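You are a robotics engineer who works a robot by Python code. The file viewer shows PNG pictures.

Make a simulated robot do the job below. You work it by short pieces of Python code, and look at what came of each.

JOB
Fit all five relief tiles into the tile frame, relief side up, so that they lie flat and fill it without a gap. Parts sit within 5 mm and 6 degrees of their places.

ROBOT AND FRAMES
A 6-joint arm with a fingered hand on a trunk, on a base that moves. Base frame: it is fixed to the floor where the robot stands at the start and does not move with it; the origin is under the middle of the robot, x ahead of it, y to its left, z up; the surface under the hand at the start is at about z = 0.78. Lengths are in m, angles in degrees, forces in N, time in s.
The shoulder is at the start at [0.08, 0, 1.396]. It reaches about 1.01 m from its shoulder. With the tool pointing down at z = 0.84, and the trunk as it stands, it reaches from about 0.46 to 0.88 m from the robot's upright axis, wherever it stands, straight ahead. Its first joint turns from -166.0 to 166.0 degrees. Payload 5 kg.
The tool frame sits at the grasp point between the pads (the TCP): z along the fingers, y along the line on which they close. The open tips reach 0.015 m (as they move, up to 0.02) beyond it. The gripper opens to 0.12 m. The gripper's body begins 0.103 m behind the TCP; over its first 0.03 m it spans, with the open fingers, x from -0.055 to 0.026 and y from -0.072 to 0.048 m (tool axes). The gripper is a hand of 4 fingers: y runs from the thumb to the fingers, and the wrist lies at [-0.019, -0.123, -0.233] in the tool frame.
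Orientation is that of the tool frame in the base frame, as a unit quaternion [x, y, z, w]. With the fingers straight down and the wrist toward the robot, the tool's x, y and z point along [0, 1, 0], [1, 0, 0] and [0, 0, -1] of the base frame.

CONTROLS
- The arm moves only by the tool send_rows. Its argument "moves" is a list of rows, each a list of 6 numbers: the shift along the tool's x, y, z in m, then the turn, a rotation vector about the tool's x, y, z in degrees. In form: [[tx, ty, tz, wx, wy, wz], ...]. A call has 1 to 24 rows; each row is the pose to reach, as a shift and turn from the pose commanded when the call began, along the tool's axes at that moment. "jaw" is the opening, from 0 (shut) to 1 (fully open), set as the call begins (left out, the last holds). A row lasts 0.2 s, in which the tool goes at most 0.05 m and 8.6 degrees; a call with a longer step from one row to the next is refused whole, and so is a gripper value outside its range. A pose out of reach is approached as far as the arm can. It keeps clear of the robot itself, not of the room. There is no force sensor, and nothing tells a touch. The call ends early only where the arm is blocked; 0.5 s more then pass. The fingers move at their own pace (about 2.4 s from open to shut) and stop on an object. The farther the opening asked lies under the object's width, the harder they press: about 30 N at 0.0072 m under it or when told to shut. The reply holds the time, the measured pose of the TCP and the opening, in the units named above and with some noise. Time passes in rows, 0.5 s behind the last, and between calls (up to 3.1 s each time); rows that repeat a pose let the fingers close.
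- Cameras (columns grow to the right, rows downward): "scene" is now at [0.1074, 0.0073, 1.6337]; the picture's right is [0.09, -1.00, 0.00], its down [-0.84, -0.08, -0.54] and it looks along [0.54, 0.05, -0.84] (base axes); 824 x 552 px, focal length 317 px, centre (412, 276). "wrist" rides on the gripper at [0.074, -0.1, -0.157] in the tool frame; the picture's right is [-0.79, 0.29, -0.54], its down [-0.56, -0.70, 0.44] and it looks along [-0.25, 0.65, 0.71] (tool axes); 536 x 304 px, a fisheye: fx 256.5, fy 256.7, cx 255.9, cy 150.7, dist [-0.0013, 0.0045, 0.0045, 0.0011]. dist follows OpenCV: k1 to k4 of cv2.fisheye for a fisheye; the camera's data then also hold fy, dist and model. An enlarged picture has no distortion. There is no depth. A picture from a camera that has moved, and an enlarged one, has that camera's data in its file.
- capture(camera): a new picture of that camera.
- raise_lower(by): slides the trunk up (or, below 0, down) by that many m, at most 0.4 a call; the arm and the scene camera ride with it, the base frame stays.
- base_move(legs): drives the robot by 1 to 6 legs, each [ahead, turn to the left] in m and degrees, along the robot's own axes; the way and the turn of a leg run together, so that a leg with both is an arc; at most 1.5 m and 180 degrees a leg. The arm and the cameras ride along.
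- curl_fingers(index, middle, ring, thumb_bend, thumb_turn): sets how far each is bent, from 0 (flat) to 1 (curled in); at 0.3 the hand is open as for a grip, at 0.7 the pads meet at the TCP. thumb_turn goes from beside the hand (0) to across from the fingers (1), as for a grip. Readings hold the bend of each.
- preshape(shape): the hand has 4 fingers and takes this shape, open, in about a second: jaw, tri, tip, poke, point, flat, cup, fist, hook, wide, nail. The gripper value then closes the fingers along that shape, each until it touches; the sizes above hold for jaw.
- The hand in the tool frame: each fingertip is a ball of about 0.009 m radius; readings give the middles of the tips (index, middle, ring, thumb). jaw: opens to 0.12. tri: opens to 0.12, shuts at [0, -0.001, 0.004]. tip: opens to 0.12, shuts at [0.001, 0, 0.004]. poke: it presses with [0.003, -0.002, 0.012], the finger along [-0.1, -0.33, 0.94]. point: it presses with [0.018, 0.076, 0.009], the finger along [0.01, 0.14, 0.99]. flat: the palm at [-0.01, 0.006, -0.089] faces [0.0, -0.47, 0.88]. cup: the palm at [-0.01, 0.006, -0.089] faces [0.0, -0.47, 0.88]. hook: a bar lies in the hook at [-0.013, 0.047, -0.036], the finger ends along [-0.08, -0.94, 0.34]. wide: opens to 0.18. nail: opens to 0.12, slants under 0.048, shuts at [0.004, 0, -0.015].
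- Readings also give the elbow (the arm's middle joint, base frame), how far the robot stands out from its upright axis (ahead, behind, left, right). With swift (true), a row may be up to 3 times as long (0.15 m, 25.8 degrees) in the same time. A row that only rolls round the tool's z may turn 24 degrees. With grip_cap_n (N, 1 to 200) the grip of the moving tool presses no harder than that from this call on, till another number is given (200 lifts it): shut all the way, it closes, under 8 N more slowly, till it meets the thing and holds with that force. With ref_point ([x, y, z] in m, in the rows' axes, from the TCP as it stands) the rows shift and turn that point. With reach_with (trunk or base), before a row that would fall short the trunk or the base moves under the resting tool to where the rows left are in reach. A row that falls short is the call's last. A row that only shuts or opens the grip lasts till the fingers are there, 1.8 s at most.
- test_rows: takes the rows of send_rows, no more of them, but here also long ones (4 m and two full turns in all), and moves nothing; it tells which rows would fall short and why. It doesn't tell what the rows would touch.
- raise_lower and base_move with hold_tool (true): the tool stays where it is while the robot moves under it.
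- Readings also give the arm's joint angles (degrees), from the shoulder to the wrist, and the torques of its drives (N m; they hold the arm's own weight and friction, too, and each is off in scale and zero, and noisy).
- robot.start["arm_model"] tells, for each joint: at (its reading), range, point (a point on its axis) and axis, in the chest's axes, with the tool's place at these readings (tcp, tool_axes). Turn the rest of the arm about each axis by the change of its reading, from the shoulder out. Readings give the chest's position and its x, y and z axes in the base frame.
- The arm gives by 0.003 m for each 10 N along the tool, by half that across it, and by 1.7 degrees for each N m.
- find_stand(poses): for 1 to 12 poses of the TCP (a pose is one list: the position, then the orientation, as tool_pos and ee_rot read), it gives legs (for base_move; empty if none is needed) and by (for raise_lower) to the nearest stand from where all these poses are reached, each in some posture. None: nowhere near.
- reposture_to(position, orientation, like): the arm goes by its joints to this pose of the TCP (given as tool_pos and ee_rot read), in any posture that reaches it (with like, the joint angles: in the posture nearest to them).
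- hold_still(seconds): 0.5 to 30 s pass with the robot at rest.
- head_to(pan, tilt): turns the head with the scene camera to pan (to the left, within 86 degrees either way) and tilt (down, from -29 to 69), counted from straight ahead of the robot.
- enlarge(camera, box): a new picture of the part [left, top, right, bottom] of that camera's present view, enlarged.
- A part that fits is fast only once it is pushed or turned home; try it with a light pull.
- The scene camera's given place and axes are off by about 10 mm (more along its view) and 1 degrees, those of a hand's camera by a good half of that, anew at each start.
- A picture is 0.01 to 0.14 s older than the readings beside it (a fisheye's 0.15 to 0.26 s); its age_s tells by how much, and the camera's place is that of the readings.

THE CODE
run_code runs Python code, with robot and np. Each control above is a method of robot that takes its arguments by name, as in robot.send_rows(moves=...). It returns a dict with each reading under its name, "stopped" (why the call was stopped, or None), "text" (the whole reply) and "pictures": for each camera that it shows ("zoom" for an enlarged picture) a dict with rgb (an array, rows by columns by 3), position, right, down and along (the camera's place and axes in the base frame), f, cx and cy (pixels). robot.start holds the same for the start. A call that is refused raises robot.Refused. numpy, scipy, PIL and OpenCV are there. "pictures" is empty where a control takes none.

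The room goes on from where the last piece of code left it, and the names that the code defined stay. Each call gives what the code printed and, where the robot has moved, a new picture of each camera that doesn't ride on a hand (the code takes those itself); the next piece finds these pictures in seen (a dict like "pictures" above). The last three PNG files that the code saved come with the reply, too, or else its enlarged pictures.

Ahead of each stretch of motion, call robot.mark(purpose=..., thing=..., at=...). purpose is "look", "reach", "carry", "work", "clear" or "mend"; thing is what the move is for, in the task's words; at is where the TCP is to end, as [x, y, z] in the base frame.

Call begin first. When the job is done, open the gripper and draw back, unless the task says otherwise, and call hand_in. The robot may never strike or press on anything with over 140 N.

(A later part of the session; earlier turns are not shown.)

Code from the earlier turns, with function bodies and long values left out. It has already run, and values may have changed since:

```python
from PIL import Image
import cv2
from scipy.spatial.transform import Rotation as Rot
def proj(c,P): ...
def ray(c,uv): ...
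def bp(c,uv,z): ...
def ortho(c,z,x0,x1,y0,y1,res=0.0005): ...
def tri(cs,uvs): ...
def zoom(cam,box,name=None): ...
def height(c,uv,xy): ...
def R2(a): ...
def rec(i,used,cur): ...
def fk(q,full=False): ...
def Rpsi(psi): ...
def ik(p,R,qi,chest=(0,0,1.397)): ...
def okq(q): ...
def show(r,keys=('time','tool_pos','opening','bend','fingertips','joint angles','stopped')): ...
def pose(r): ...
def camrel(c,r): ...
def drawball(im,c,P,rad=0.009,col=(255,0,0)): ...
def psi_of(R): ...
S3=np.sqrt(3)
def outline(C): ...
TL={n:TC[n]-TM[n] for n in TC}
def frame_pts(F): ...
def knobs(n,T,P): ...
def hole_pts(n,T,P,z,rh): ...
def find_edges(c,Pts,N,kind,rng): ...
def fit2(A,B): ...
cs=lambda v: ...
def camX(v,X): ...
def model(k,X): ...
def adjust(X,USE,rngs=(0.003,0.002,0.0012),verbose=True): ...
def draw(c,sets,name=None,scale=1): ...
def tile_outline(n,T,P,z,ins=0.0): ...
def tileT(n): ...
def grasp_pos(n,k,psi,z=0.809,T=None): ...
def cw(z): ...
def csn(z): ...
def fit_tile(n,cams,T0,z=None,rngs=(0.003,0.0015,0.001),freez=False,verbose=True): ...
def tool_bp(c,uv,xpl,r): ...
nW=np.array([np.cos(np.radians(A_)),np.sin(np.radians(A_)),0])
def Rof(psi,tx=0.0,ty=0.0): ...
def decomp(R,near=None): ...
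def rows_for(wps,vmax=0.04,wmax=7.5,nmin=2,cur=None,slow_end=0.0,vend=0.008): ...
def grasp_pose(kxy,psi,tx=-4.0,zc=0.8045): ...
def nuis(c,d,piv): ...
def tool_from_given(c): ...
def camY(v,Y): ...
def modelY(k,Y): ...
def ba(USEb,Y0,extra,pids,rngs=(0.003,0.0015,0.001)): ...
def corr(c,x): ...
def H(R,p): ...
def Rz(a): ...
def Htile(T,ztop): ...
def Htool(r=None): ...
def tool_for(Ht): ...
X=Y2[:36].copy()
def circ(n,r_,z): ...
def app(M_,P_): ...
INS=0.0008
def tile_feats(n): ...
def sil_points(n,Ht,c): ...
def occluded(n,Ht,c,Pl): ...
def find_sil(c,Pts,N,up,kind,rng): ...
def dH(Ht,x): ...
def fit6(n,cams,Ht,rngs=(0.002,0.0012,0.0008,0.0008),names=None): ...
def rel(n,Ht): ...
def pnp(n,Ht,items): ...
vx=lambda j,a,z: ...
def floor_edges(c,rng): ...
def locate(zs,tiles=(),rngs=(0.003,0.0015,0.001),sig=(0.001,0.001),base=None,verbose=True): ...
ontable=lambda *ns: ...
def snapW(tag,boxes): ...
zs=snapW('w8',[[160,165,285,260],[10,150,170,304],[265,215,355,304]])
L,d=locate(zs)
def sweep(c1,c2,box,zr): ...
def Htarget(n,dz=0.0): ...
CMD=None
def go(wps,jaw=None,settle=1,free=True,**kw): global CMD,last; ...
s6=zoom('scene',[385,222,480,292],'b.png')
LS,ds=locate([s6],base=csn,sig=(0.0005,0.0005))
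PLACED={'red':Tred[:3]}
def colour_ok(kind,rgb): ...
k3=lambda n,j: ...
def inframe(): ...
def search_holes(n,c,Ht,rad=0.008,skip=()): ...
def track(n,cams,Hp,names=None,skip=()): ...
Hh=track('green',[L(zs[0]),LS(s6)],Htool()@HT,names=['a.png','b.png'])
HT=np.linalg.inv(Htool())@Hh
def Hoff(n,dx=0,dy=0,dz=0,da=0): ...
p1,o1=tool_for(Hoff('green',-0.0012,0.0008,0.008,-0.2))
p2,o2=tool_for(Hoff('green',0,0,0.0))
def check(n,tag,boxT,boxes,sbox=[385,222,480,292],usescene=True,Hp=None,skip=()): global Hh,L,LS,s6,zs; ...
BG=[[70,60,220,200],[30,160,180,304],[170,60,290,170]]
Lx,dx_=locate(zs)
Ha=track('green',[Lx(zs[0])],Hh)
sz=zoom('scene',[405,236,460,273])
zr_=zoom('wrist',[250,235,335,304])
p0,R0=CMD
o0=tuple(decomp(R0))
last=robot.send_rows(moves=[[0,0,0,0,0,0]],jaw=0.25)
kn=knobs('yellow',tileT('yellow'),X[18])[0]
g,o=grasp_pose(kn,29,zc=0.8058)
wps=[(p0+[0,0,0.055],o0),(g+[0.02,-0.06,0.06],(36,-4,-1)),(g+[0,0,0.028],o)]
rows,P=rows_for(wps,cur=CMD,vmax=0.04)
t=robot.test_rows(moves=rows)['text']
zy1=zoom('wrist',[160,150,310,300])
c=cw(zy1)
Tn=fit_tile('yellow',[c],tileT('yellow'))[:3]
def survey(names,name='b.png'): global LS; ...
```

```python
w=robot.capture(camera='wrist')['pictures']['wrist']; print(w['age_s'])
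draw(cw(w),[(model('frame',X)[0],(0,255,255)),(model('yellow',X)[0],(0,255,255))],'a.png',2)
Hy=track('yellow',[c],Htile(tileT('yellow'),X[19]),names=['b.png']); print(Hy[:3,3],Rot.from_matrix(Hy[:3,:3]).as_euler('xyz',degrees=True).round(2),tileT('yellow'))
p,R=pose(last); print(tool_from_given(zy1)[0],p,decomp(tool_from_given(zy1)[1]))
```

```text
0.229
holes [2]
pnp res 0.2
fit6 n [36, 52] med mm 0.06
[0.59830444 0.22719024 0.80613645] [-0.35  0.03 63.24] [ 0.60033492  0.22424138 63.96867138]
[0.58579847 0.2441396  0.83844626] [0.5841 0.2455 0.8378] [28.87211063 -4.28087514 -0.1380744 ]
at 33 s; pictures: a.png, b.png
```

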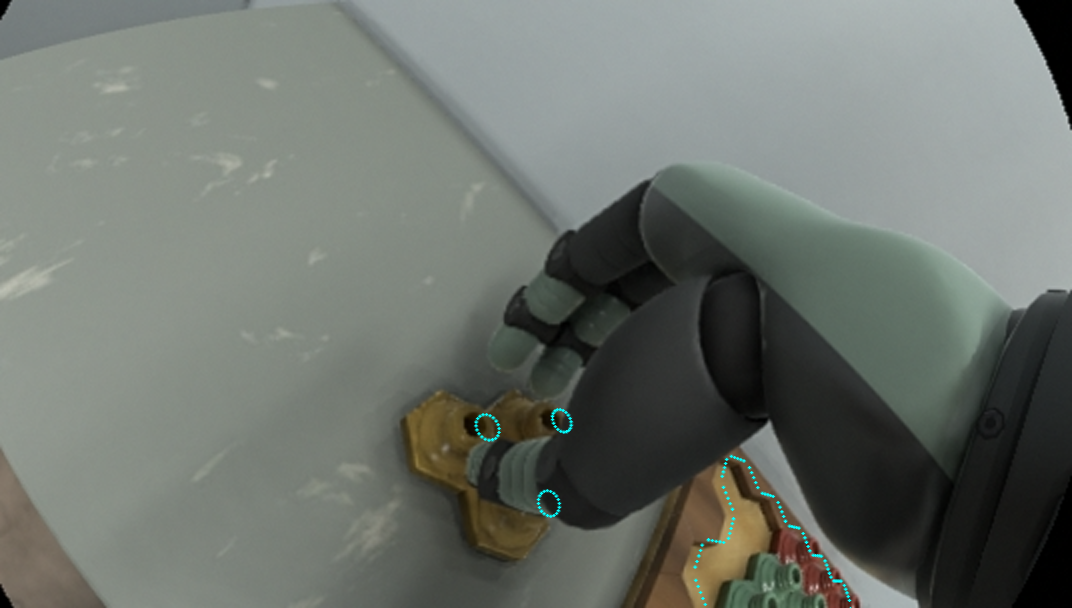

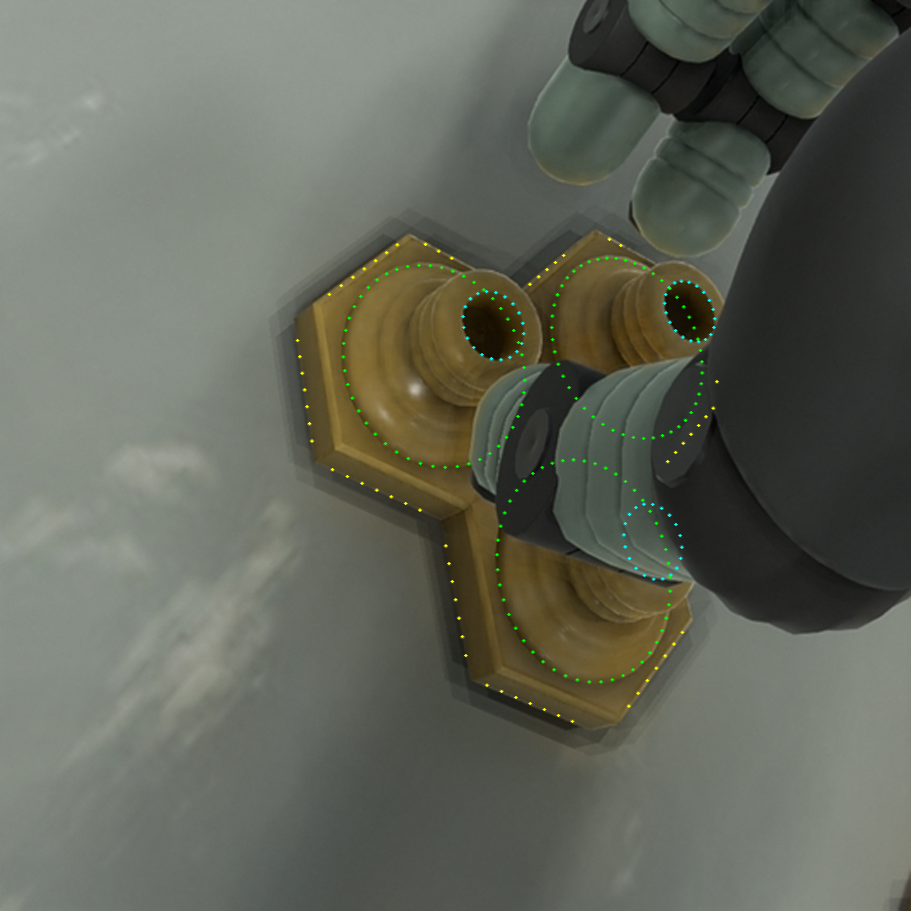

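```python
go([(g+[0,0,0.018],o),(g+[0,0,0.012],o),(g,o)],vmax=0.009,settle=2)
zy2=zoom('wrist',[160,140,310,290]); c=cw(zy2)
Hy=track('yellow',[c],Htile(tileT('yellow'),X[19]),names=['a.png']); print(Hy[:3,3],Rot.from_matrix(Hy[:3,:3]).as_euler('xyz',degrees=True).round(2))
print('knob tops in tool',app(np.linalg.inv(Htool())@Hy,np.c_[TL['yellow']*X[18],np.zeros(3)]).round(4))
```

```text
{'time': 34.0, 'tool_pos': [0.585, 0.2433, 0.8109], 'opening': 0.0296, 'bend': [0.59, 0.6, 0.95, 0.6, 1.0], 'fingertips': [[0.0105, 0.0237, 0.0061], [-0.0103, 0.0243, 0.005], [-0.0334, -0.0074, -0.0652], [-0.0005, -0.0265, 0.004]], 'joint angles': [-22.0, 6.6, 0.0, 96.4, 5.2, -62.6, -7.6], 'stopped': None}
psi 28.91 tooldown [ 0.058   0.0354 -0.9977]
rows 7 err mm [-0.6 -1.3  0.8] ori [28.92 -3.89  0.17]
holes [1]
pnp res 0.0
fit6 n [20, 36] med mm 0.07
[0.59979428 0.22385932 0.80904267] [-0.54  0.02 63.56]
knob tops in tool [[ 0.0013  0.0013  0.0022]
 [-0.0351  0.0264  0.0034]
 [-0.0387 -0.0175  0.0005]]
at 34 s; pictures: scene, a.png
```

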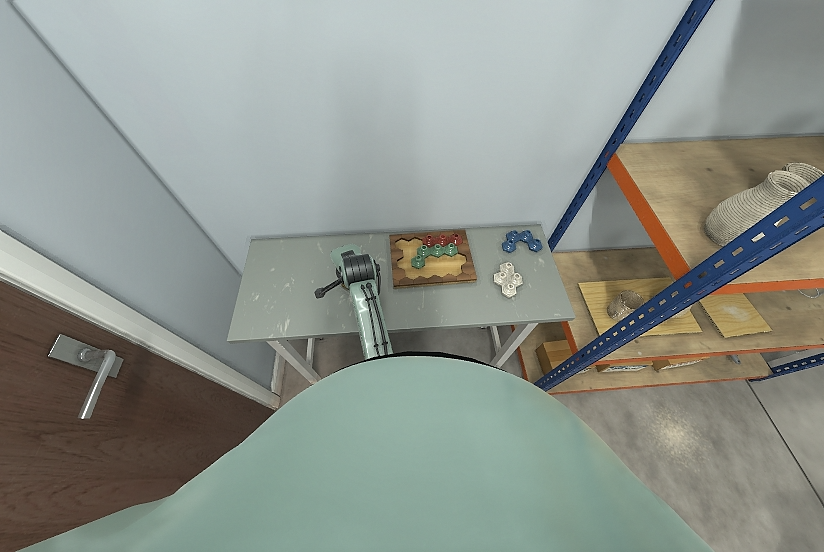

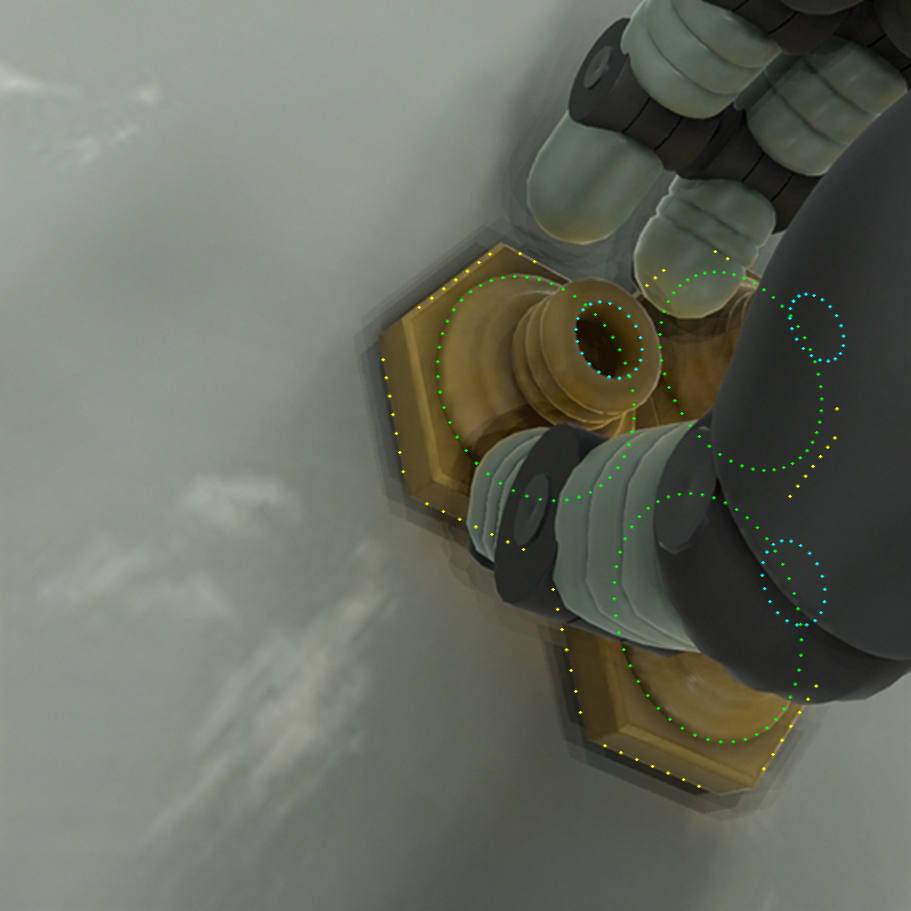

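```python
def close_on(dw,cap=15):
    global last,CMD
    p,R=CMD; row=[*(R.T@np.array(dw)).tolist(),0,0,0]
    last=robot.send_rows(moves=[row,row],jaw=0.0,grip_cap_n=cap); show(last); CMD=(p+dw,R)
close_on([0.0003,0.0008,-0.0015])
zy3=zoom('wrist',[160,140,310,290]); c=cw(zy3)
Hy=track('yellow',[c],Hy,names=['b.png']); print(Hy[:3,3],Rot.from_matrix(Hy[:3,:3]).as_euler('xyz',degrees=True).round(2))
HT=np.linalg.inv(Htool())@Hy; print('knob top in tool',app(HT,np.c_[TL['yellow']*X[18],np.zeros(3)])[0].round(4))
assert 0.008<last['opening']<0.02
p0,R0=CMD; o0=tuple(decomp(R0))
robot.mark(purpose='carry',thing='yellow relief tile',at=tool_for(Htarget('yellow'))[0].tolist())
go([(p0+[0,0,0.04],o0)],vmax=0.014,settle=2)
zy4=zoom('wrist',[160,140,310,290]); c=cw(zy4)
Hy2=track('yellow',[c],Htool()@HT,names=['a.png']); print(Hy2[:3,3],Rot.from_matrix(Hy2[:3,:3]).as_euler('xyz',degrees=True).round(2))
```

```text
{'time': 34.9, 'tool_pos': [0.5858, 0.2451, 0.8099], 'opening': 0.0121, 'bend': [0.66, 0.65, 0.95, 0.64, 1.0], 'fingertips': [[0.0129, 0.0123, 0.0064], [-0.0109, 0.0161, 0.0048], [-0.0334, -0.0074, -0.0652], [0.0005, -0.0209, 0.0041]], 'joint angles': [-22.1, 6.7, 0.0, 96.1, 5.1, -62.3, -7.5], 'stopped': None}
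psi 29.01 tooldown [ 0.0597  0.0344 -0.9976]
holes [1]
pnp res 0.0
fit6 n [20, 38] med mm 0.10
[0.60071077 0.22268969 0.80938732] [-0.32  0.52 63.05]
knob top in tool [-0.0014  0.0003  0.0008]
{'time': 36.6, 'tool_pos': [0.5873, 0.2442, 0.8488], 'opening': 0.0101, 'bend': [0.69, 0.67, 1.0, 0.65, 1.0], 'fingertips': [[0.0123, 0.0103, 0.005], [-0.0124, 0.0138, 0.0048], [-0.0334, -0.0055, -0.0782], [-0.0001, -0.0168, 0.0031]], 'joint angles': [-22.0, 7.6, 0.0, 101.7, 5.0, -68.9, -6.9], 'stopped': None}
psi 28.91 tooldown [ 0.0563  0.0364 -0.9978]
rows 7 err mm [ 2.   0.1 -0.6] ori [28.92 -3.83  0.27]
holes [1]
pnp res 0.0
fit6 n [14, 16] med mm 0.08
[0.60540651 0.22159491 0.84273866] [ 5.61  2.81 61.39]
at 37 s; pictures: scene, b.png, a.png
```

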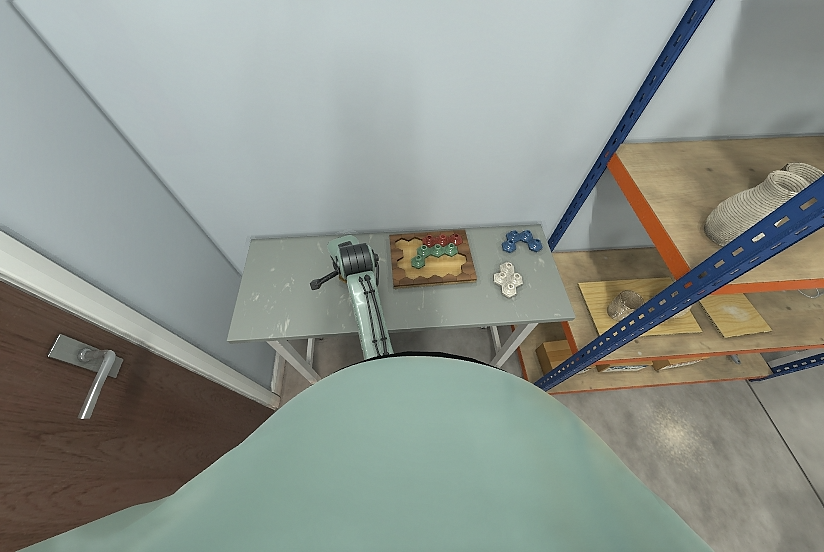

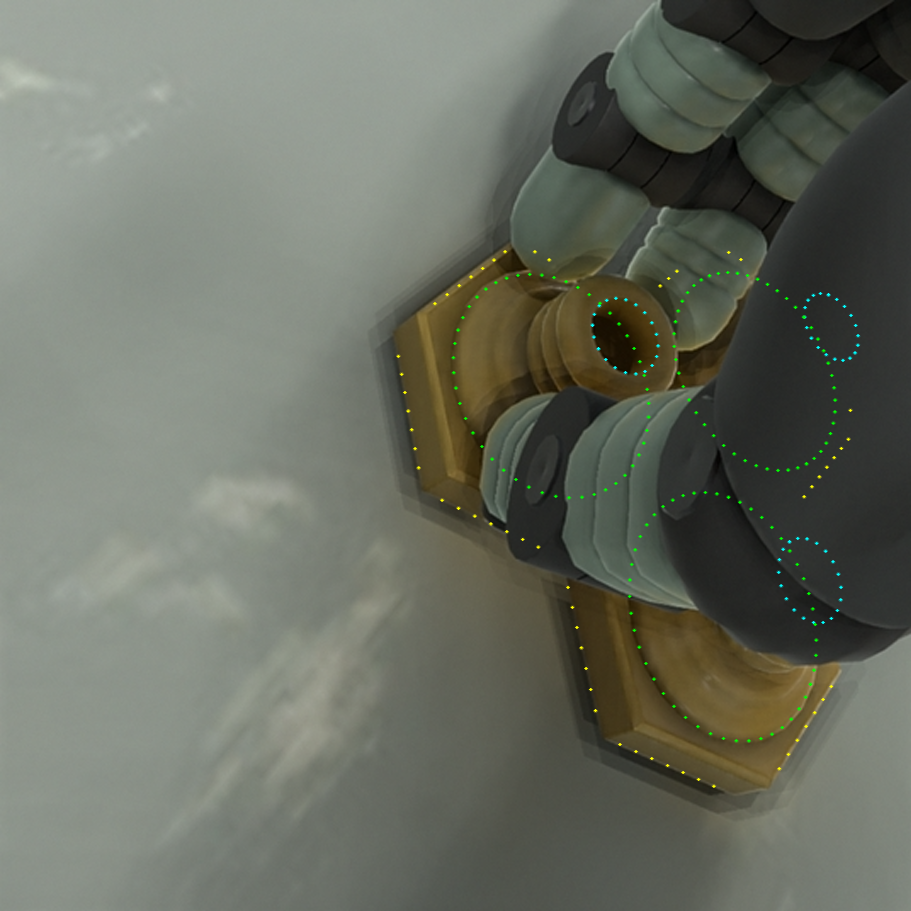

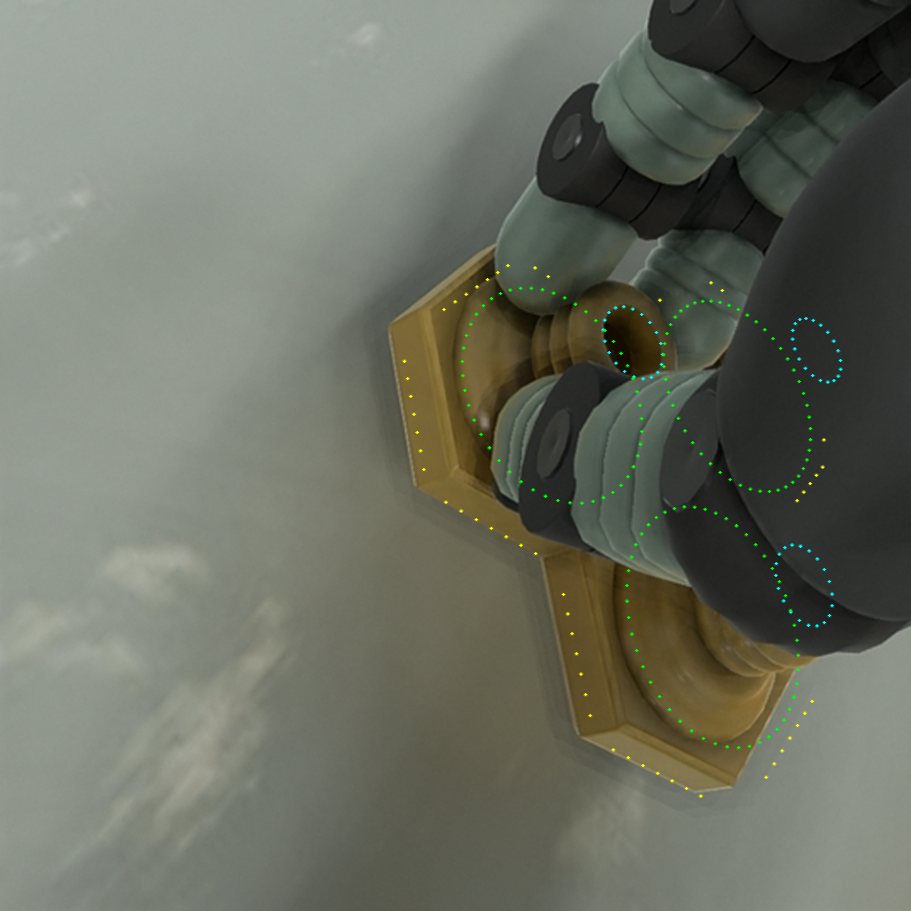

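```python
rv=(X[18]/2-INS)*2/S3
def vtx(n,j,a,z,rr=None):
    k=TL[n][j]*X[18]; rr=rv if rr is None else rr; return [k[0]+rr*np.cos(np.radians(a)),k[1]+rr*np.sin(np.radians(a)),z]
u=lambda a,b,s=1.7:(a/s,b/s)
Hy2=pnp('yellow',Hy2,[(c,k3('yellow',0),u(634,342)),(c,vtx('yellow',0,60,-0.03),u(388,326)),(c,vtx('yellow',0,120,-0.03),u(415,485)),(c,vtx('yellow',2,120,-0.03),u(579,734)),(c,vtx('yellow',2,180,-0.03),u(697,790)),(c,vtx('yellow',2,180,-0.0212),u(735,783))])
Hy2=fit6('yellow',[c],Hy2,rngs=(0.0012,0.001,0.0008),names=['a.png']); print(Hy2[:3,3],Rot.from_matrix(Hy2[:3,:3]).as_euler('xyz',degrees=True).round(2))
HT=np.linalg.inv(Htool())@Hy2; print('knob tops in tool',app(HT,np.c_[TL['yellow']*X[18],np.zeros(3)]).round(4))
print(tool_for(Htarget('yellow')))
```

```text
pnp res 0.9
fit6 n [14, 38] med mm 0.04
[0.60321836 0.22271802 0.84396758] [ 8.13 -2.7  64.12]
knob tops in tool [[-0.0014  0.0012  0.0012]
 [-0.037   0.0261  0.009 ]
 [-0.0412 -0.0176  0.0047]]
(array([0.74181127, 0.09981492, 0.822789  ]), (np.float64(-23.61980371015975), np.float64(-6.309083640153341), np.float64(-7.9394201916769855)))
at 37 s; pictures: a.png
```

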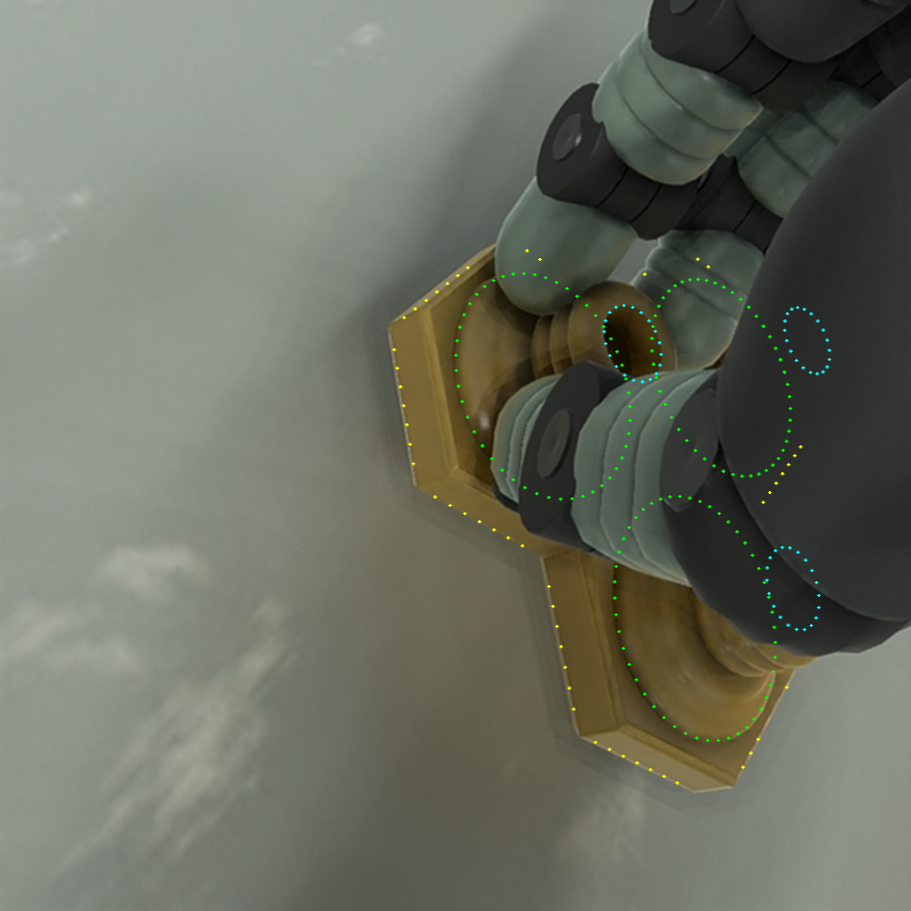

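```python
pt,ot=tool_for(Htarget('yellow',0.020)); pt=pt-0.001*nW
p0,R0=CMD; o0=tuple(decomp(R0))
wps=[(p0+[0.03,-0.02,0.022],(o0[0]-11,-5,-3)),(pt+[-0.02,0.025,0.03],(ot[0]+3,ot[1],ot[2])),(pt+[0,0,0.016],ot),(pt,ot)]
rows,P=rows_for(wps,cur=CMD,vmax=0.035,slow_end=0.008,vend=0.006); t=robot.test_rows(moves=rows)['text']; assert t.startswith('every row')
for w_ in P[-6:]: rel('yellow',H(Rof(*w_[3:]),w_[:3])@HT)
go(wps,vmax=0.035,slow_end=0.008,vend=0.006,settle=2)
BY=[[180,150,300,280],[230,225,360,304],[300,200,420,304]]
check('yellow','w12',[180,150,310,285],BY[1:],sbox=[380,205,480,290])
Image.fromarray(cv2.resize(robot.capture(camera='wrist')['pictures']['wrist']['rgb'],None,fx=2,fy=2)).save('c.png')
```

```text
yellow vs place: rot(x,y,z) deg [ 0.68 -0.2   8.02] cell bottoms (far,left,up) mm [[-24.9, 42.1, 48.1], [-18.8, 42.5, 47.6], [-21.5, 37.0, 47.7]]
yellow vs place: rot(x,y,z) deg [ 0.   -0.    1.65] cell bottoms (far,left,up) mm [[-9.0, 15.7, 43.7], [-7.7, 15.8, 43.7], [-8.3, 14.6, 43.7]]
yellow vs place: rot(x,y,z) deg [ 0.   -0.    0.26] cell bottoms (far,left,up) mm [[-2.3, 2.5, 34.6], [-2.1, 2.5, 34.6], [-2.2, 2.4, 34.6]]
yellow vs place: rot(x,y,z) deg [ 0. -0.  0.] cell bottoms (far,left,up) mm [[-1.0, 0.0, 27.3], [-1.0, 0.0, 27.3], [-1.0, 0.0, 27.3]]
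yellow vs place: rot(x,y,z) deg [ 0. -0.  0.] cell bottoms (far,left,up) mm [[-1.0, 0.0, 21.8], [-1.0, 0.0, 21.8], [-1.0, 0.0, 21.8]]
yellow vs place: rot(x,y,z) deg [ 0. -0.  0.] cell bottoms (far,left,up) mm [[-1.0, 0.0, 20.0], [-1.0, 0.0, 20.0], [-1.0, 0.0, 20.0]]
{'time': 39.5, 'tool_pos': [0.7397, 0.1002, 0.8435], 'opening': 0.0102, 'bend': [0.69, 0.67, 1.0, 0.65, 1.0], 'fingertips': [[0.0123, 0.0103, 0.005], [-0.0125, 0.0142, 0.0038], [-0.0334, -0.0049, -0.0776], [-0.0001, -0.0168, 0.0031]], 'joint angles': [-17.8, 26.2, 0.0, 72.8, -34.1, -70.9, 41.6], 'stopped': None}
psi -22.82 tooldown [ 0.0455 -0.1704 -0.9843]
rows 14 err mm [-1.1  0.6  0.7] ori [-23.26  -6.28  -7.98]
locate [ 1.69 -0.22 -1.59] [-0.04  0.05 -0.02] n [23, 11, 45, 25, 35, 15, 23, 41, 32] med 0.12
locate [ 0.26  0.12 -0.42] [0.01 0.02 0.  ] n [113, 60, 80, 93] med 0.05
holes [1, 3]
pnp res 0.9
fit6 n [15, 39, 60, 57] med mm 0.10
yellow vs place: rot(x,y,z) deg [-0.03 -0.38  0.82] cell bottoms (far,left,up) mm [[-1.5, 0.4, 21.7], [-0.9, 0.4, 21.8], [-1.2, -0.2, 21.5]]
at 40 s; pictures: scene, a.png, b.png, c.png
```

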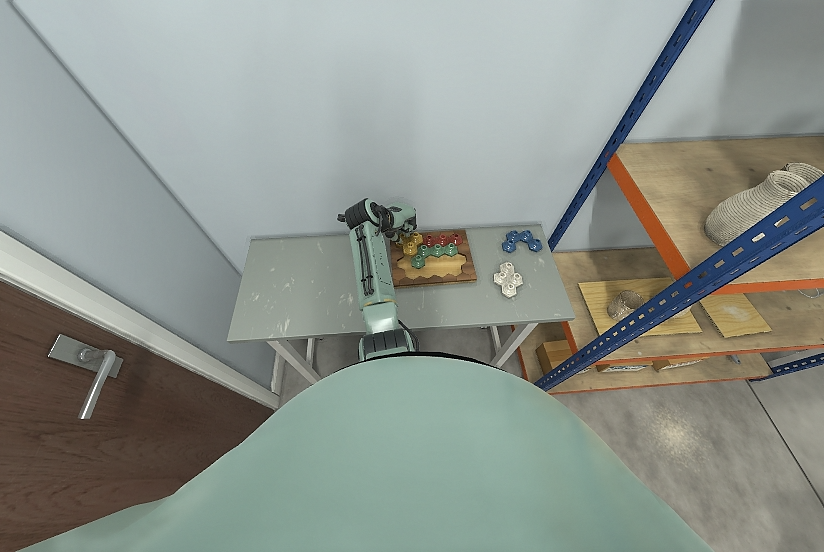

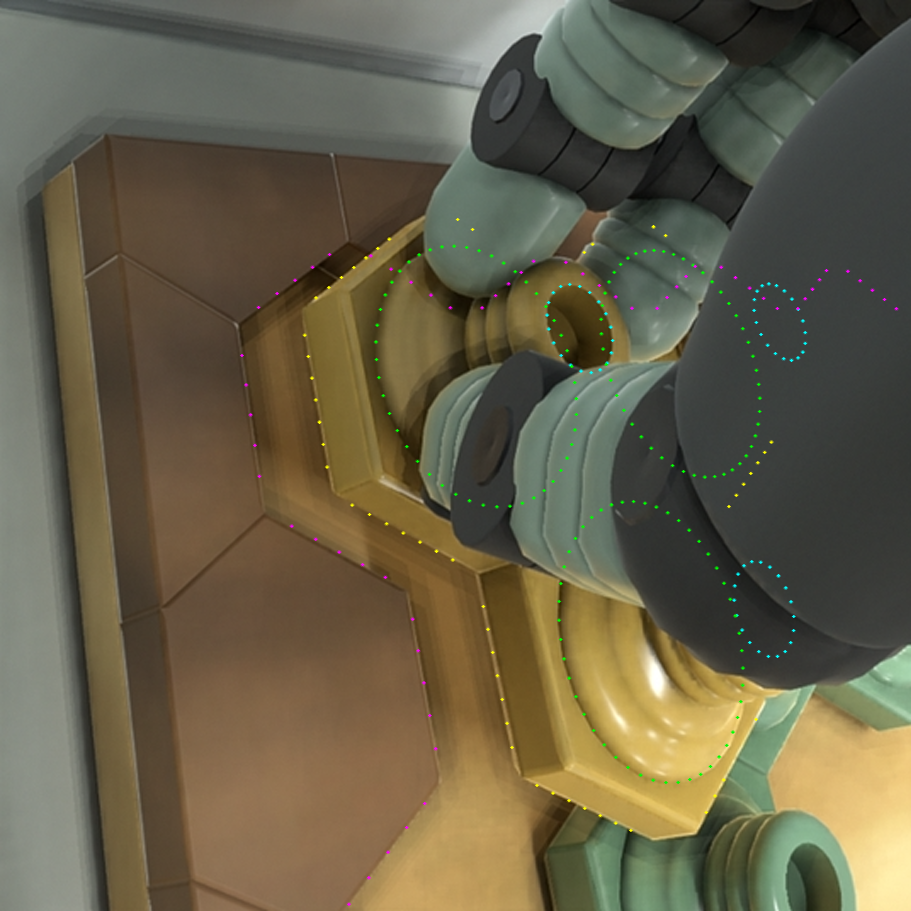

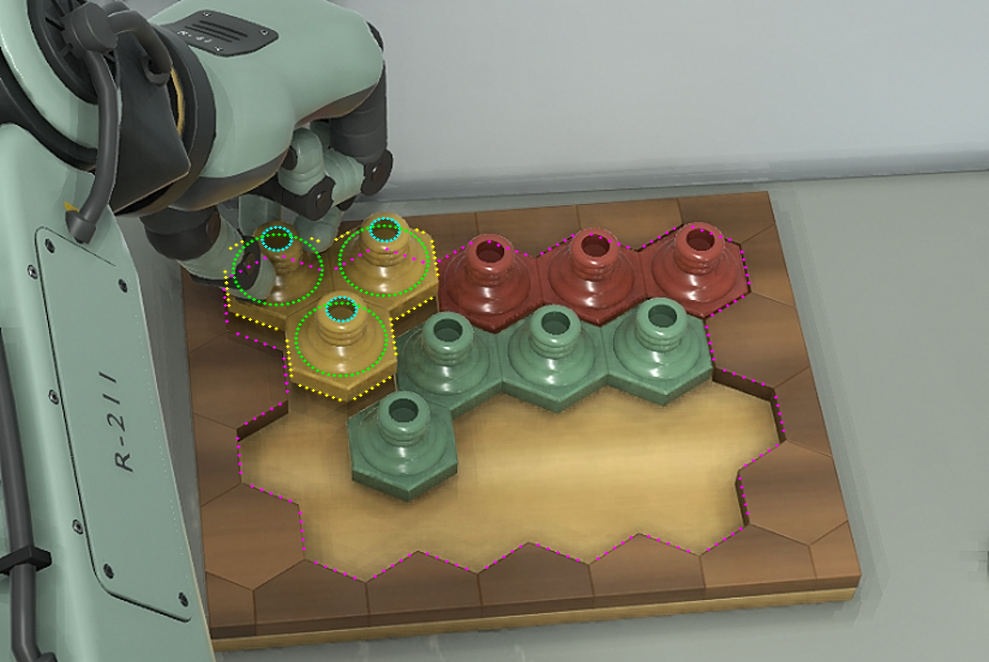

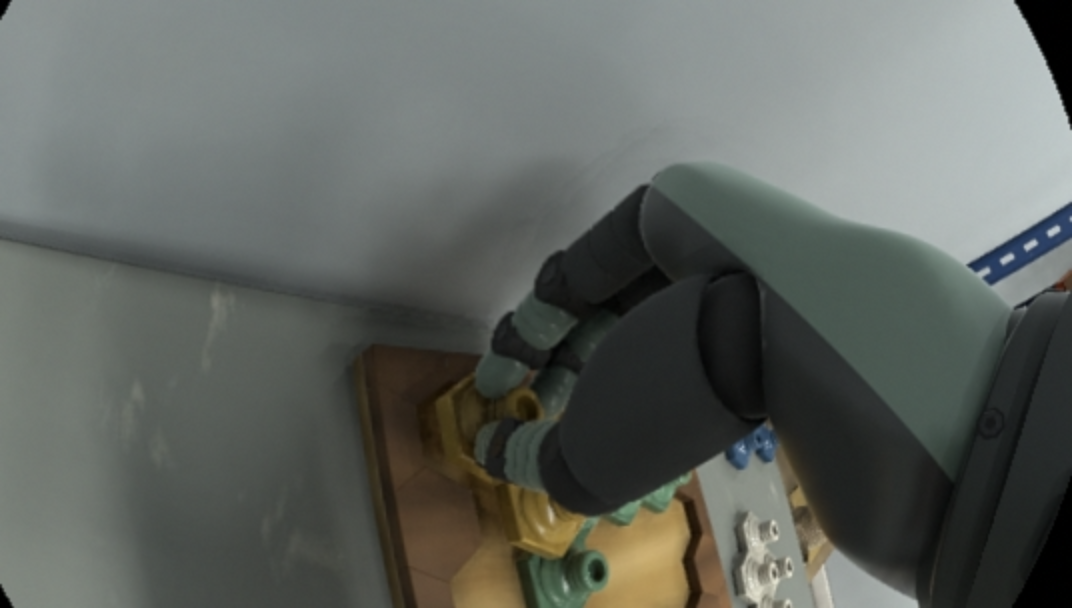

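```python
HT=np.linalg.inv(Htool())@Hh
p1,o1=tool_for(Hoff('yellow',0.0002,0.0002,0.014)); p2,o2=tool_for(Hoff('yellow',0.0002,0.0002,0.0))
go([(p1,o1),(p1-[0,0,0.003],o1),(p2,o2)],vmax=0.005,wmax=2,free=False,settle=2)
check('yellow','w13',[180,150,310,285],BY[1:],sbox=[380,205,480,290])
```

```text
{'time': 41.2, 'tool_pos': [0.7423, 0.1, 0.8224], 'opening': 0.01, 'bend': [0.69, 0.67, 1.0, 0.65, 1.0], 'fingertips': [[0.0123, 0.0103, 0.005], [-0.0125, 0.0142, 0.0038], [-0.0334, -0.0049, -0.0776], [-0.0001, -0.0168, 0.0031]], 'joint angles': [-18.0, 26.8, 0.0, 68.1, -35.6, -68.2, 44.9], 'stopped': None}
psi -23.73 tooldown [ 0.0418 -0.1746 -0.9837]
rows 8 err mm [ 0.7 -0.4  0.6] ori [-24.18  -6.32  -8.19]
locate [ 1.56 -0.3  -0.47] [-0.15  0.1   0.09] n [15, 35, 35, 34, 35, 14, 39, 31] med 0.09
locate [ 0.24  0.02 -0.48] [0.01 0.02 0.  ] n [109, 60, 80, 85] med 0.05
holes [1, 3]
pnp res 1.3
fit6 n [15, 17, 60, 29] med mm 0.11
yellow vs place: rot(x,y,z) deg [-0.41  0.2   0.05] cell bottoms (far,left,up) mm [[0.5, 0.1, 0.1], [0.5, 0.1, 0.4], [0.5, 0.0, 0.4]]
at 41 s; pictures: scene, a.png, b.png
```

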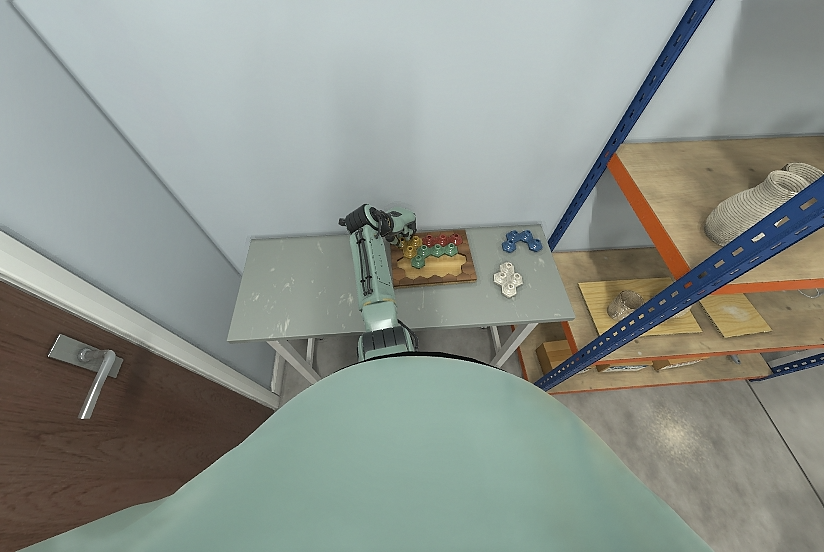

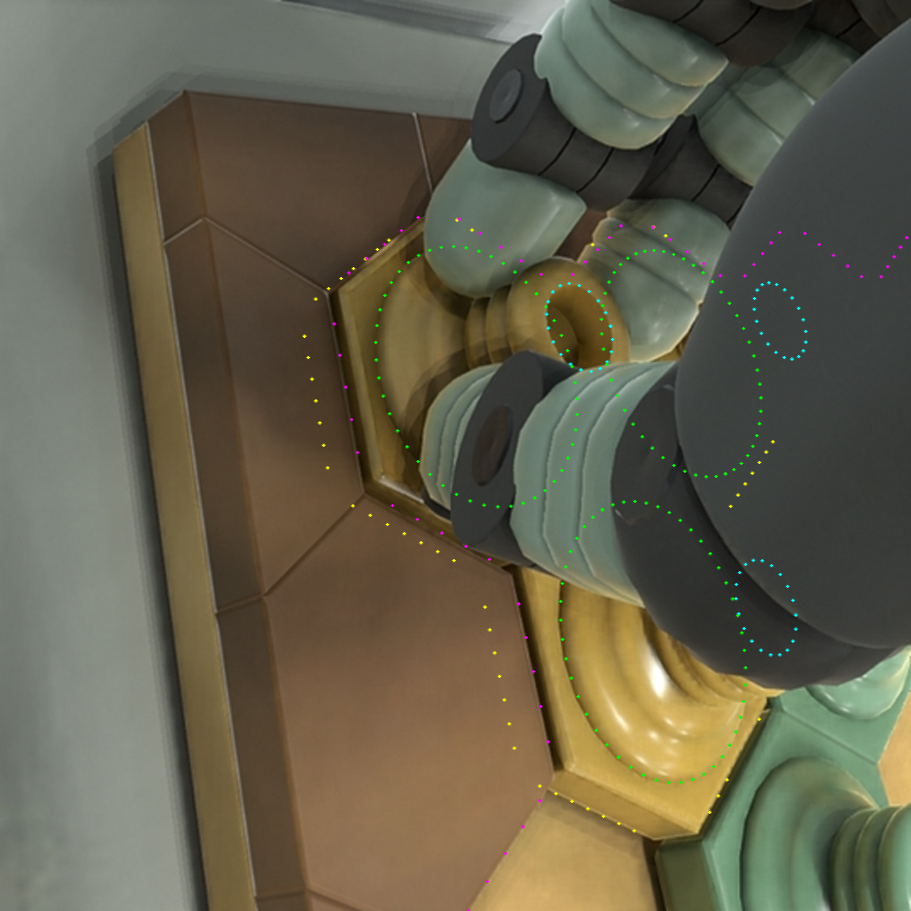

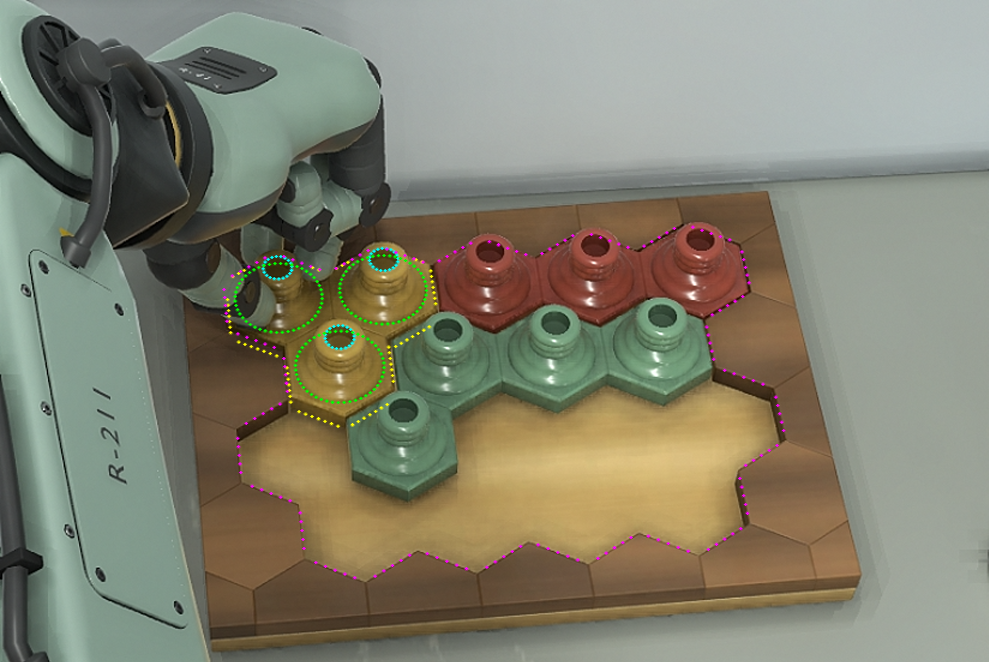

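```python
kb=knobs('blue',tileT('blue'),X[18]); print(kb, (kb@nW[:2]).round(3))
kB=knobs('blue',np.r_[Htarget('blue')[:2,3],X[14]],X[18]); kW=knobs('white',np.r_[Htarget('white')[:2,3],X[14]],X[18]); kw=knobs('white',tileT('white'),X[18])
rotB=X[14]-tileT('blue')[2]; print(rotB, kB[1], kw, kW)
qn=np.array(last['joint angles'])
def chain(cz,items,q):
    for nm,p,o in items:
        q,e=ik(np.array(p),Rof(*o),q,chest=(0,0,cz)); pts=fk(q,True)[2]+[0,0,cz]
        print('  ',nm,q.round(0),round(e,3),okq(q),'elbow',pts[3].round(2),'wrist',pts[5].round(2),'wrist n',(pts[5]@nW).round(3))
psB=X[14]+120
for cz in (1.33,1.28,1.22):
    print(cz)
    chain(cz,[('pick',[*kb[1],0.81],(psB-rotB,-4,0)),('up',[*kb[1],0.86],(psB-rotB,-4,0)),('mid',[0.70,-0.15,0.88],(20,-4,-3)),('mid2',[0.64,-0.03,0.88],(80,-4,-5)),('over',[*kB[1],0.87],(psB,-4,-7)),('place',[*kB[1],0.82],(psB,-4,-7)),('place0',[*kB[1],0.82],(psB,-4,0))],qn)
    chain(cz,[('wpick24',[*kw[1],0.81],(0.6,-4,0)),('wplace24',[*kW[1],0.82],(-48.5,-4,-7)),('wpick33',[*kw[3],0.81],(-59,-4,0)),('wplace33',[*kW[3],0.82],(-108.5,-4,-7))],qn)
```

```text
[[ 0.79379477 -0.34289843]
 [ 0.82852067 -0.31557217]
 [ 0.82221839 -0.27183553]
 [ 0.7811902  -0.25542514]] [0.724 0.763 0.764 0.726]
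183.29520235068395 [0.63423676 0.05337811] [[ 0.64935265 -0.22204034]
 [ 0.68787406 -0.24369015]
 [ 0.61134266 -0.24457595]
 [ 0.64986407 -0.26622576]] [[ 0.69375892 -0.04728443]
 [ 0.70256478 -0.09058651]
 [ 0.65185529 -0.0332595 ]
 [ 0.66066115 -0.07656157]]
1.33
   pick [ 19.  54.   0.  27. -28. -49.  46.] 0.0 True elbow [ 0.41 -0.11  1.12] wrist [ 0.73 -0.22  1.03] wrist n 0.68
   up [ 19.  51.   0.  42. -25. -59.  39.] 0.0 True elbow [ 0.4  -0.11  1.11] wrist [ 0.73 -0.22  1.08] wrist n 0.68
   mid [ 23.  26.   0.  92.  25. -84. -39.] 0.0 True elbow [ 0.28 -0.08  0.98] wrist [ 0.57 -0.2   1.1 ] wrist n 0.529
   mid2 [  17.   30.    0.   85.   44. -109.  -81.] 0.0 True elbow [ 0.31 -0.07  1.  ] wrist [ 0.62 -0.17  1.1 ] wrist n 0.578
   over [   5.   42.    0.   61.   39. -125. -122.] 0.0 False elbow [ 0.38 -0.03  1.06] wrist [ 0.72 -0.06  1.09] wrist n 0.7
   place [   5.   42.    0.   53.   36. -118. -128.] 0.0 False elbow [ 0.38 -0.03  1.05] wrist [ 0.72 -0.06  1.04] wrist n 0.7
   place0 [   3.   46.    0.   44.   32. -118. -126.] 0.0 False elbow [ 0.4  -0.02  1.08] wrist [ 0.74 -0.04  1.04] wrist n 0.724
   wpick24 [ 29.  24.   0.  82.  20. -71. -31.] 0.0 True elbow [ 0.26 -0.1   0.97] wrist [ 0.55 -0.26  1.03] wrist n 0.496
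   wplace24 [ -2.  24.   0.  84. -35. -85.  44.] 0.0 True elbow [0.28 0.01 0.97] wrist [0.62 0.02 1.04] wrist n 0.611
   wpick33 [ 18.  20.   0.  89. -26. -77.  39.] 0.0 True elbow [ 0.24 -0.05  0.96] wrist [ 0.56 -0.16  1.03] wrist n 0.527
   wplace33 [  -5.   40.    0.   56.  -39. -115.  100.] 0.0 False elbow [0.37 0.02 1.04] wrist [0.71 0.05 1.04] wrist n 0.711
1.28
   pick [ 19.  51.   0.  42. -25. -59.  39.] 0.0 True elbow [ 0.4  -0.11  1.06] wrist [ 0.73 -0.22  1.03] wrist n 0.68
   up [ 19.  51.   0.  50. -23. -67.  36.] 0.0 True elbow [ 0.4  -0.11  1.06] wrist [ 0.73 -0.22  1.08] wrist n 0.68
   mid [ 23.  29.   0.  96.  24. -91. -36.] 0.0 True elbow [ 0.29 -0.09  0.94] wrist [ 0.57 -0.2   1.1 ] wrist n 0.529
   mid2 [  17.   33.    0.   89.   46. -114.  -76.] 0.0 True elbow [ 0.32 -0.07  0.96] wrist [ 0.62 -0.17  1.1 ] wrist n 0.578
   over [   5.   44.    0.   66.   43. -130. -116.] 0.0 False elbow [ 0.39 -0.03  1.01] wrist [ 0.72 -0.06  1.09] wrist n 0.7
   place [   5.   42.    0.   61.   39. -125. -122.] 0.0 False elbow [ 0.38 -0.03  1.01] wrist [ 0.72 -0.06  1.04] wrist n 0.7
   place0 [   3.   46.    0.   53.   35. -125. -121.] 0.0 False elbow [ 0.4  -0.02  1.03] wrist [ 0.74 -0.04  1.04] wrist n 0.724
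   wpick24 [ 29.  26.   0.  88.  20. -78. -28.] 0.0 True elbow [ 0.27 -0.1   0.93] wrist [ 0.55 -0.26  1.03] wrist n 0.496
   wplace24 [ -2.  26.   0.  90. -35. -91.  40.] 0.0 True elbow [0.29 0.01 0.93] wrist [0.62 0.02 1.04] wrist n 0.611
   wpick33 [ 18.  22.   0.  95. -26. -84.  36.] 0.0 True elbow [ 0.26 -0.06  0.92] wrist [ 0.56 -0.16  1.03] wrist n 0.527
   wplace33 [  -5.   41.    0.   63.  -41. -121.   94.] 0.0 False elbow [0.38 0.02 1.  ] wrist [0.71 0.05 1.04] wrist n 0.711
1.22
   pick [ 19.  52.   0.  51. -23. -68.  35.] 0.0 True elbow [ 0.41 -0.11  1.  ] wrist [ 0.73 -0.22  1.03] wrist n 0.68
   up [ 19.  53.   0.  56. -22. -74.  32.] 0.0 True elbow [ 0.41 -0.11  1.01] wrist [ 0.73 -0.22  1.08] wrist n 0.68
   mid [ 23.  34.   0.  99.  25. -98. -32.] 0.0 True elbow [ 0.32 -0.1   0.9 ] wrist [ 0.57 -0.2   1.1 ] wrist n 0.529
   mid2 [  17.   37.    0.   93.   49. -120.  -70.] 0.0 False elbow [ 0.34 -0.08  0.92] wrist [ 0.62 -0.17  1.1 ] wrist n 0.578
   over [   5.   47.    0.   71.   48. -135. -109.] 0.0 False elbow [ 0.4  -0.03  0.97] wrist [ 0.72 -0.06  1.09] wrist n 0.7
   place [   5.   44.    0.   67.   44. -131. -115.] 0.0 False elbow [ 0.39 -0.03  0.96] wrist [ 0.72 -0.06  1.04] wrist n 0.7
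   place0 [   3.   48.    0.   61.   39. -132. -114.] 0.0 False elbow [ 0.41 -0.02  0.97] wrist [ 0.74 -0.04  1.04] wrist n 0.724
   wpick24 [ 29.  29.   0.  94.  19. -86. -25.] 0.0 True elbow [ 0.28 -0.11  0.88] wrist [ 0.55 -0.26  1.03] wrist n 0.496
   wplace24 [ -2.  30.   0.  95. -35. -98.  35.] 0.0 True elbow [0.31 0.01 0.89] wrist [0.62 0.02 1.04] wrist n 0.611
   wpick33 [ 18.  25.   0. 100. -25. -92.  32.] 0.0 True elbow [ 0.28 -0.06  0.87] wrist [ 0.56 -0.16  1.03] wrist n 0.527
   wplace33 [  -5.   43.    0.   70.  -45. -127.   87.] 0.0 False elbow [0.39 0.03 0.95] wrist [0.71 0.05 1.04] wrist n 0.711
at 41 s; pictures: none, as the robot has not moved
```

```python
qb=np.array([5,42,0,53,36,-118,-128.])
for cz in (1.40,1.42,1.44,1.46,1.48):
    print(cz)
    for nm,z,o in [('over',0.865,(psB,-4,-5)),('hover',0.842,(psB,-4,-5)),('place -8',0.82,(psB,-4,-8)),('place -3',0.82,(psB,-4,-3)),('place 0 tx0',0.82,(psB+3,0,0))]:
        q,e=ik(np.r_[kB[1],z],Rof(*o),qb,chest=(0,0,cz)); print('   ',nm,q.round(0),round(e,3),okq(q))
for cz in (1.35,1.34,1.33,1.31):
    q,e=ik(np.r_[kb[1],0.81],Rof(psB-rotB,-4,0),qn,chest=(0,0,cz)); print(cz,q.round(0),round(e,3))
print(last['chest position'])
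```

```text
1.4
    over [   5.   44.    0.   46.   34. -115. -130.] 0.0 True
    hover [   5.   45.    0.   40.   33. -111. -133.] 0.0 True
    place -8 [   5.   44.    0.   38.   33. -107. -137.] 0.0 True
    place -3 [   4.   49.    0.   28.   30. -105. -136.] 0.0 True
    place 0 tx0 [   2.   48.    0.   31.   26. -106. -135.] 0.0 True
1.42
    over [   5.   44.    0.   41.   33. -111. -133.] 0.0 True
    hover [   5.   46.    0.   33.   32. -106. -136.] 0.0 True
    place -8 [   5.   46.    0.   30.   33. -102. -140.] 0.0 True
    place -3 [   4.   55.    0.   12.   29.  -95. -141.] 0.01 True
    place 0 tx0 [   2.   53.    0.   16.   25.  -97. -139.] 0.0 True
1.44
    over [   5.   46.    0.   34.   32. -107. -136.] 0.0 True
    hover [   5.   50.    0.   22.   31. -100. -140.] 0.0 True
    place -8 [   5.   53.    0.   12.   32.  -92. -146.] 0.004 True
    place -3 [   4.   53.    0.   12.   29.  -92. -142.] 0.046 True
    place 0 tx0 [   2.   54.    0.   12.   25.  -92. -141.] 0.034 True
1.46
    over [   5.   49.    0.   25.   31. -101. -139.] 0.0 True
    hover [   4.   53.    0.   12.   30.  -93. -144.] 0.025 True
    place -8 [   5.   51.    0.   12.   32.  -89. -147.] 0.043 True
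    place -3 [   4.   52.    0.   12.   29.  -89. -143.] 0.084 True
    place 0 tx0 [   2.   52.    0.   12.   25.  -89. -142.] 0.071 True
1.48
    over [   5.   53.    0.   12.   30.  -93. -144.] 0.02 True
    hover [   4.   52.    0.   12.   30.  -89. -145.] 0.063 True
    place -8 [   5.   50.    0.   12.   32.  -86. -148.] 0.083 True
    place -3 [   4.   50.    0.   12.   29.  -86. -144.] 0.124 True
    place 0 tx0 [   2.   51.    0.   12.   24.  -86. -143.] 0.111 True
1.35 [ 19.  60.   0.  12. -34. -40.  53.] 0.01
1.34 [ 19.  56.   0.  21. -30. -45.  49.] 0.0
1.33 [ 19.  54.   0.  27. -28. -49.  46.] 0.0
1.31 [ 19.  52.   0.  34. -26. -54.  43.] 0.0
[-0.0006, 0.001, 1.3952]
at 41 s; pictures: none, as the robot has not moved
```

```python
p0,R0=CMD; o0=tuple(decomp(R0))
robot.mark(purpose='clear',thing='yellow relief tile',at=(p0+[0,0,0.05]).tolist())
last=robot.send_rows(moves=[[0,0,0,0,0,0]],jaw=0.25); show(last)
g,o=grasp_pose(kb[1],psB-rotB,zc=0.8055); hv=g-0.005*nW+[0,0,0.028+0.085]
wps=[(p0+[0,0,0.06],o0),(np.array([0.73,-0.02,0.905]),(-30,-5,-4)),(hv+[-0.04,0.05,0],(o[0]+3,-4,0)),(hv,o)]
rows,P=rows_for(wps,cur=CMD,vmax=0.045); print(P.round(3),(P[:,:3]@nW).round(3)); t=robot.test_rows(moves=rows)['text']; print(t); assert t.startswith('every row')
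robot.mark(purpose='reach',thing='blue relief tile',at=g.tolist())
go(wps,vmax=0.045,settle=0); print(last['chest position'])
survey(['red','green','yellow'])
```

```text
{'time': 42.8, 'tool_pos': [0.7421, 0.1, 0.8228], 'opening': 0.0317, 'bend': [0.6, 0.6, 0.95, 0.59, 1.0], 'fingertips': [[0.0115, 0.0241, 0.0044], [-0.0127, 0.0236, 0.0051], [-0.0335, -0.0085, -0.0664], [0.0001, -0.0266, 0.0028]], 'joint angles': [-18.0, 26.9, 0.0, 68.1, -35.6, -68.3, 44.9], 'stopped': None}
psi -23.72 tooldown [ 0.0412 -0.1773 -0.9833]
[[  0.742   0.1     0.835 -24.044  -5.947  -8.176]
 [  0.741   0.092   0.872 -24.471  -5.879  -7.876]
 [  0.737   0.055   0.89  -26.31   -5.587  -6.587]
 [  0.735   0.013   0.898 -28.477  -5.281  -5.246]
 [  0.737  -0.028   0.903 -31.101  -5.033  -4.188]
 [  0.743  -0.07    0.908 -33.967  -4.821  -3.305]
 [  0.75   -0.111   0.911 -36.985  -4.634  -2.54 ]
 [  0.758  -0.152   0.915 -40.096  -4.463  -1.852]
 [  0.768  -0.193   0.917 -43.201  -4.302  -1.207]
 [  0.779  -0.234   0.92  -46.24   -4.152  -0.607]
 [  0.793  -0.273   0.922 -49.11   -4.029  -0.117]
 [  0.814  -0.306   0.923 -51.184  -4.      0.   ]
 [  0.823  -0.316   0.923 -51.8    -4.      0.   ]] [0.748 0.746 0.736 0.726 0.722 0.72  0.72  0.721 0.724 0.727 0.734 0.75
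 0.757]
every row is in reach
fingertips at the last pose, as now bent (base frame): [[0.846, -0.328, 0.921], [0.827, -0.343, 0.921], [0.788, -0.326, 0.989], [0.806, -0.296, 0.919]]
{'time': 45.9, 'tool_pos': [0.8214, -0.3153, 0.9245], 'opening': 0.0323, 'bend': [0.6, 0.6, 0.95, 0.59, 1.0], 'fingertips': [[0.0115, 0.0241, 0.0044], [-0.0127, 0.0236, 0.0051], [-0.033, -0.0071, -0.0648], [0.0001, -0.0266, 0.0028]], 'joint angles': [18.8, 49.8, 0.0, 44.3, -24.4, -60.6, 38.7], 'stopped': None}
psi -51.93 tooldown [ 0.0404 -0.0558 -0.9976]
rows 13 err mm [-1.3  0.8  1.7] ori [-51.93  -3.95  -0.15]
[-0.0008, 0.0009, 1.3952]
locate [ 0.35 -0.05 -0.5 ] [0.01 0.03 0.  ] n [109, 85] med 0.05
red [ 0.7689 -0.0321 10.3651  0.8219] n [[20, 20, 20]] med mm 0.03
red vs place: rot(x,y,z) deg [ 0.    0.   -1.13] cell bottoms (far,left,up) mm [[1.0, -0.1, 0.0], [0.1, -0.1, 0.0], [-0.7, -0.1, 0.0]]
green [ 0.7142 -0.0034 11.0088  0.8219] n [[20, 20, 20, 20]] med mm 0.03
green vs place: rot(x,y,z) deg [ 0.    0.   -0.49] cell bottoms (far,left,up) mm [[0.5, 0.5, 0.0], [0.3, 0.2, 0.0], [-0.1, 0.2, 0.0], [-0.4, 0.2, 0.0]]
yellow [ 0.7348  0.0742 12.1626  0.8219] n [[20, 20, 20]] med mm 0.03
yellow vs place: rot(x,y,z) deg [0.   0.   0.67] cell bottoms (far,left,up) mm [[0.4, 0.5, 0.0], [0.9, 0.5, 0.0], [0.6, 0.0, 0.0]]
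at 46 s; pictures: scene, b.png
```

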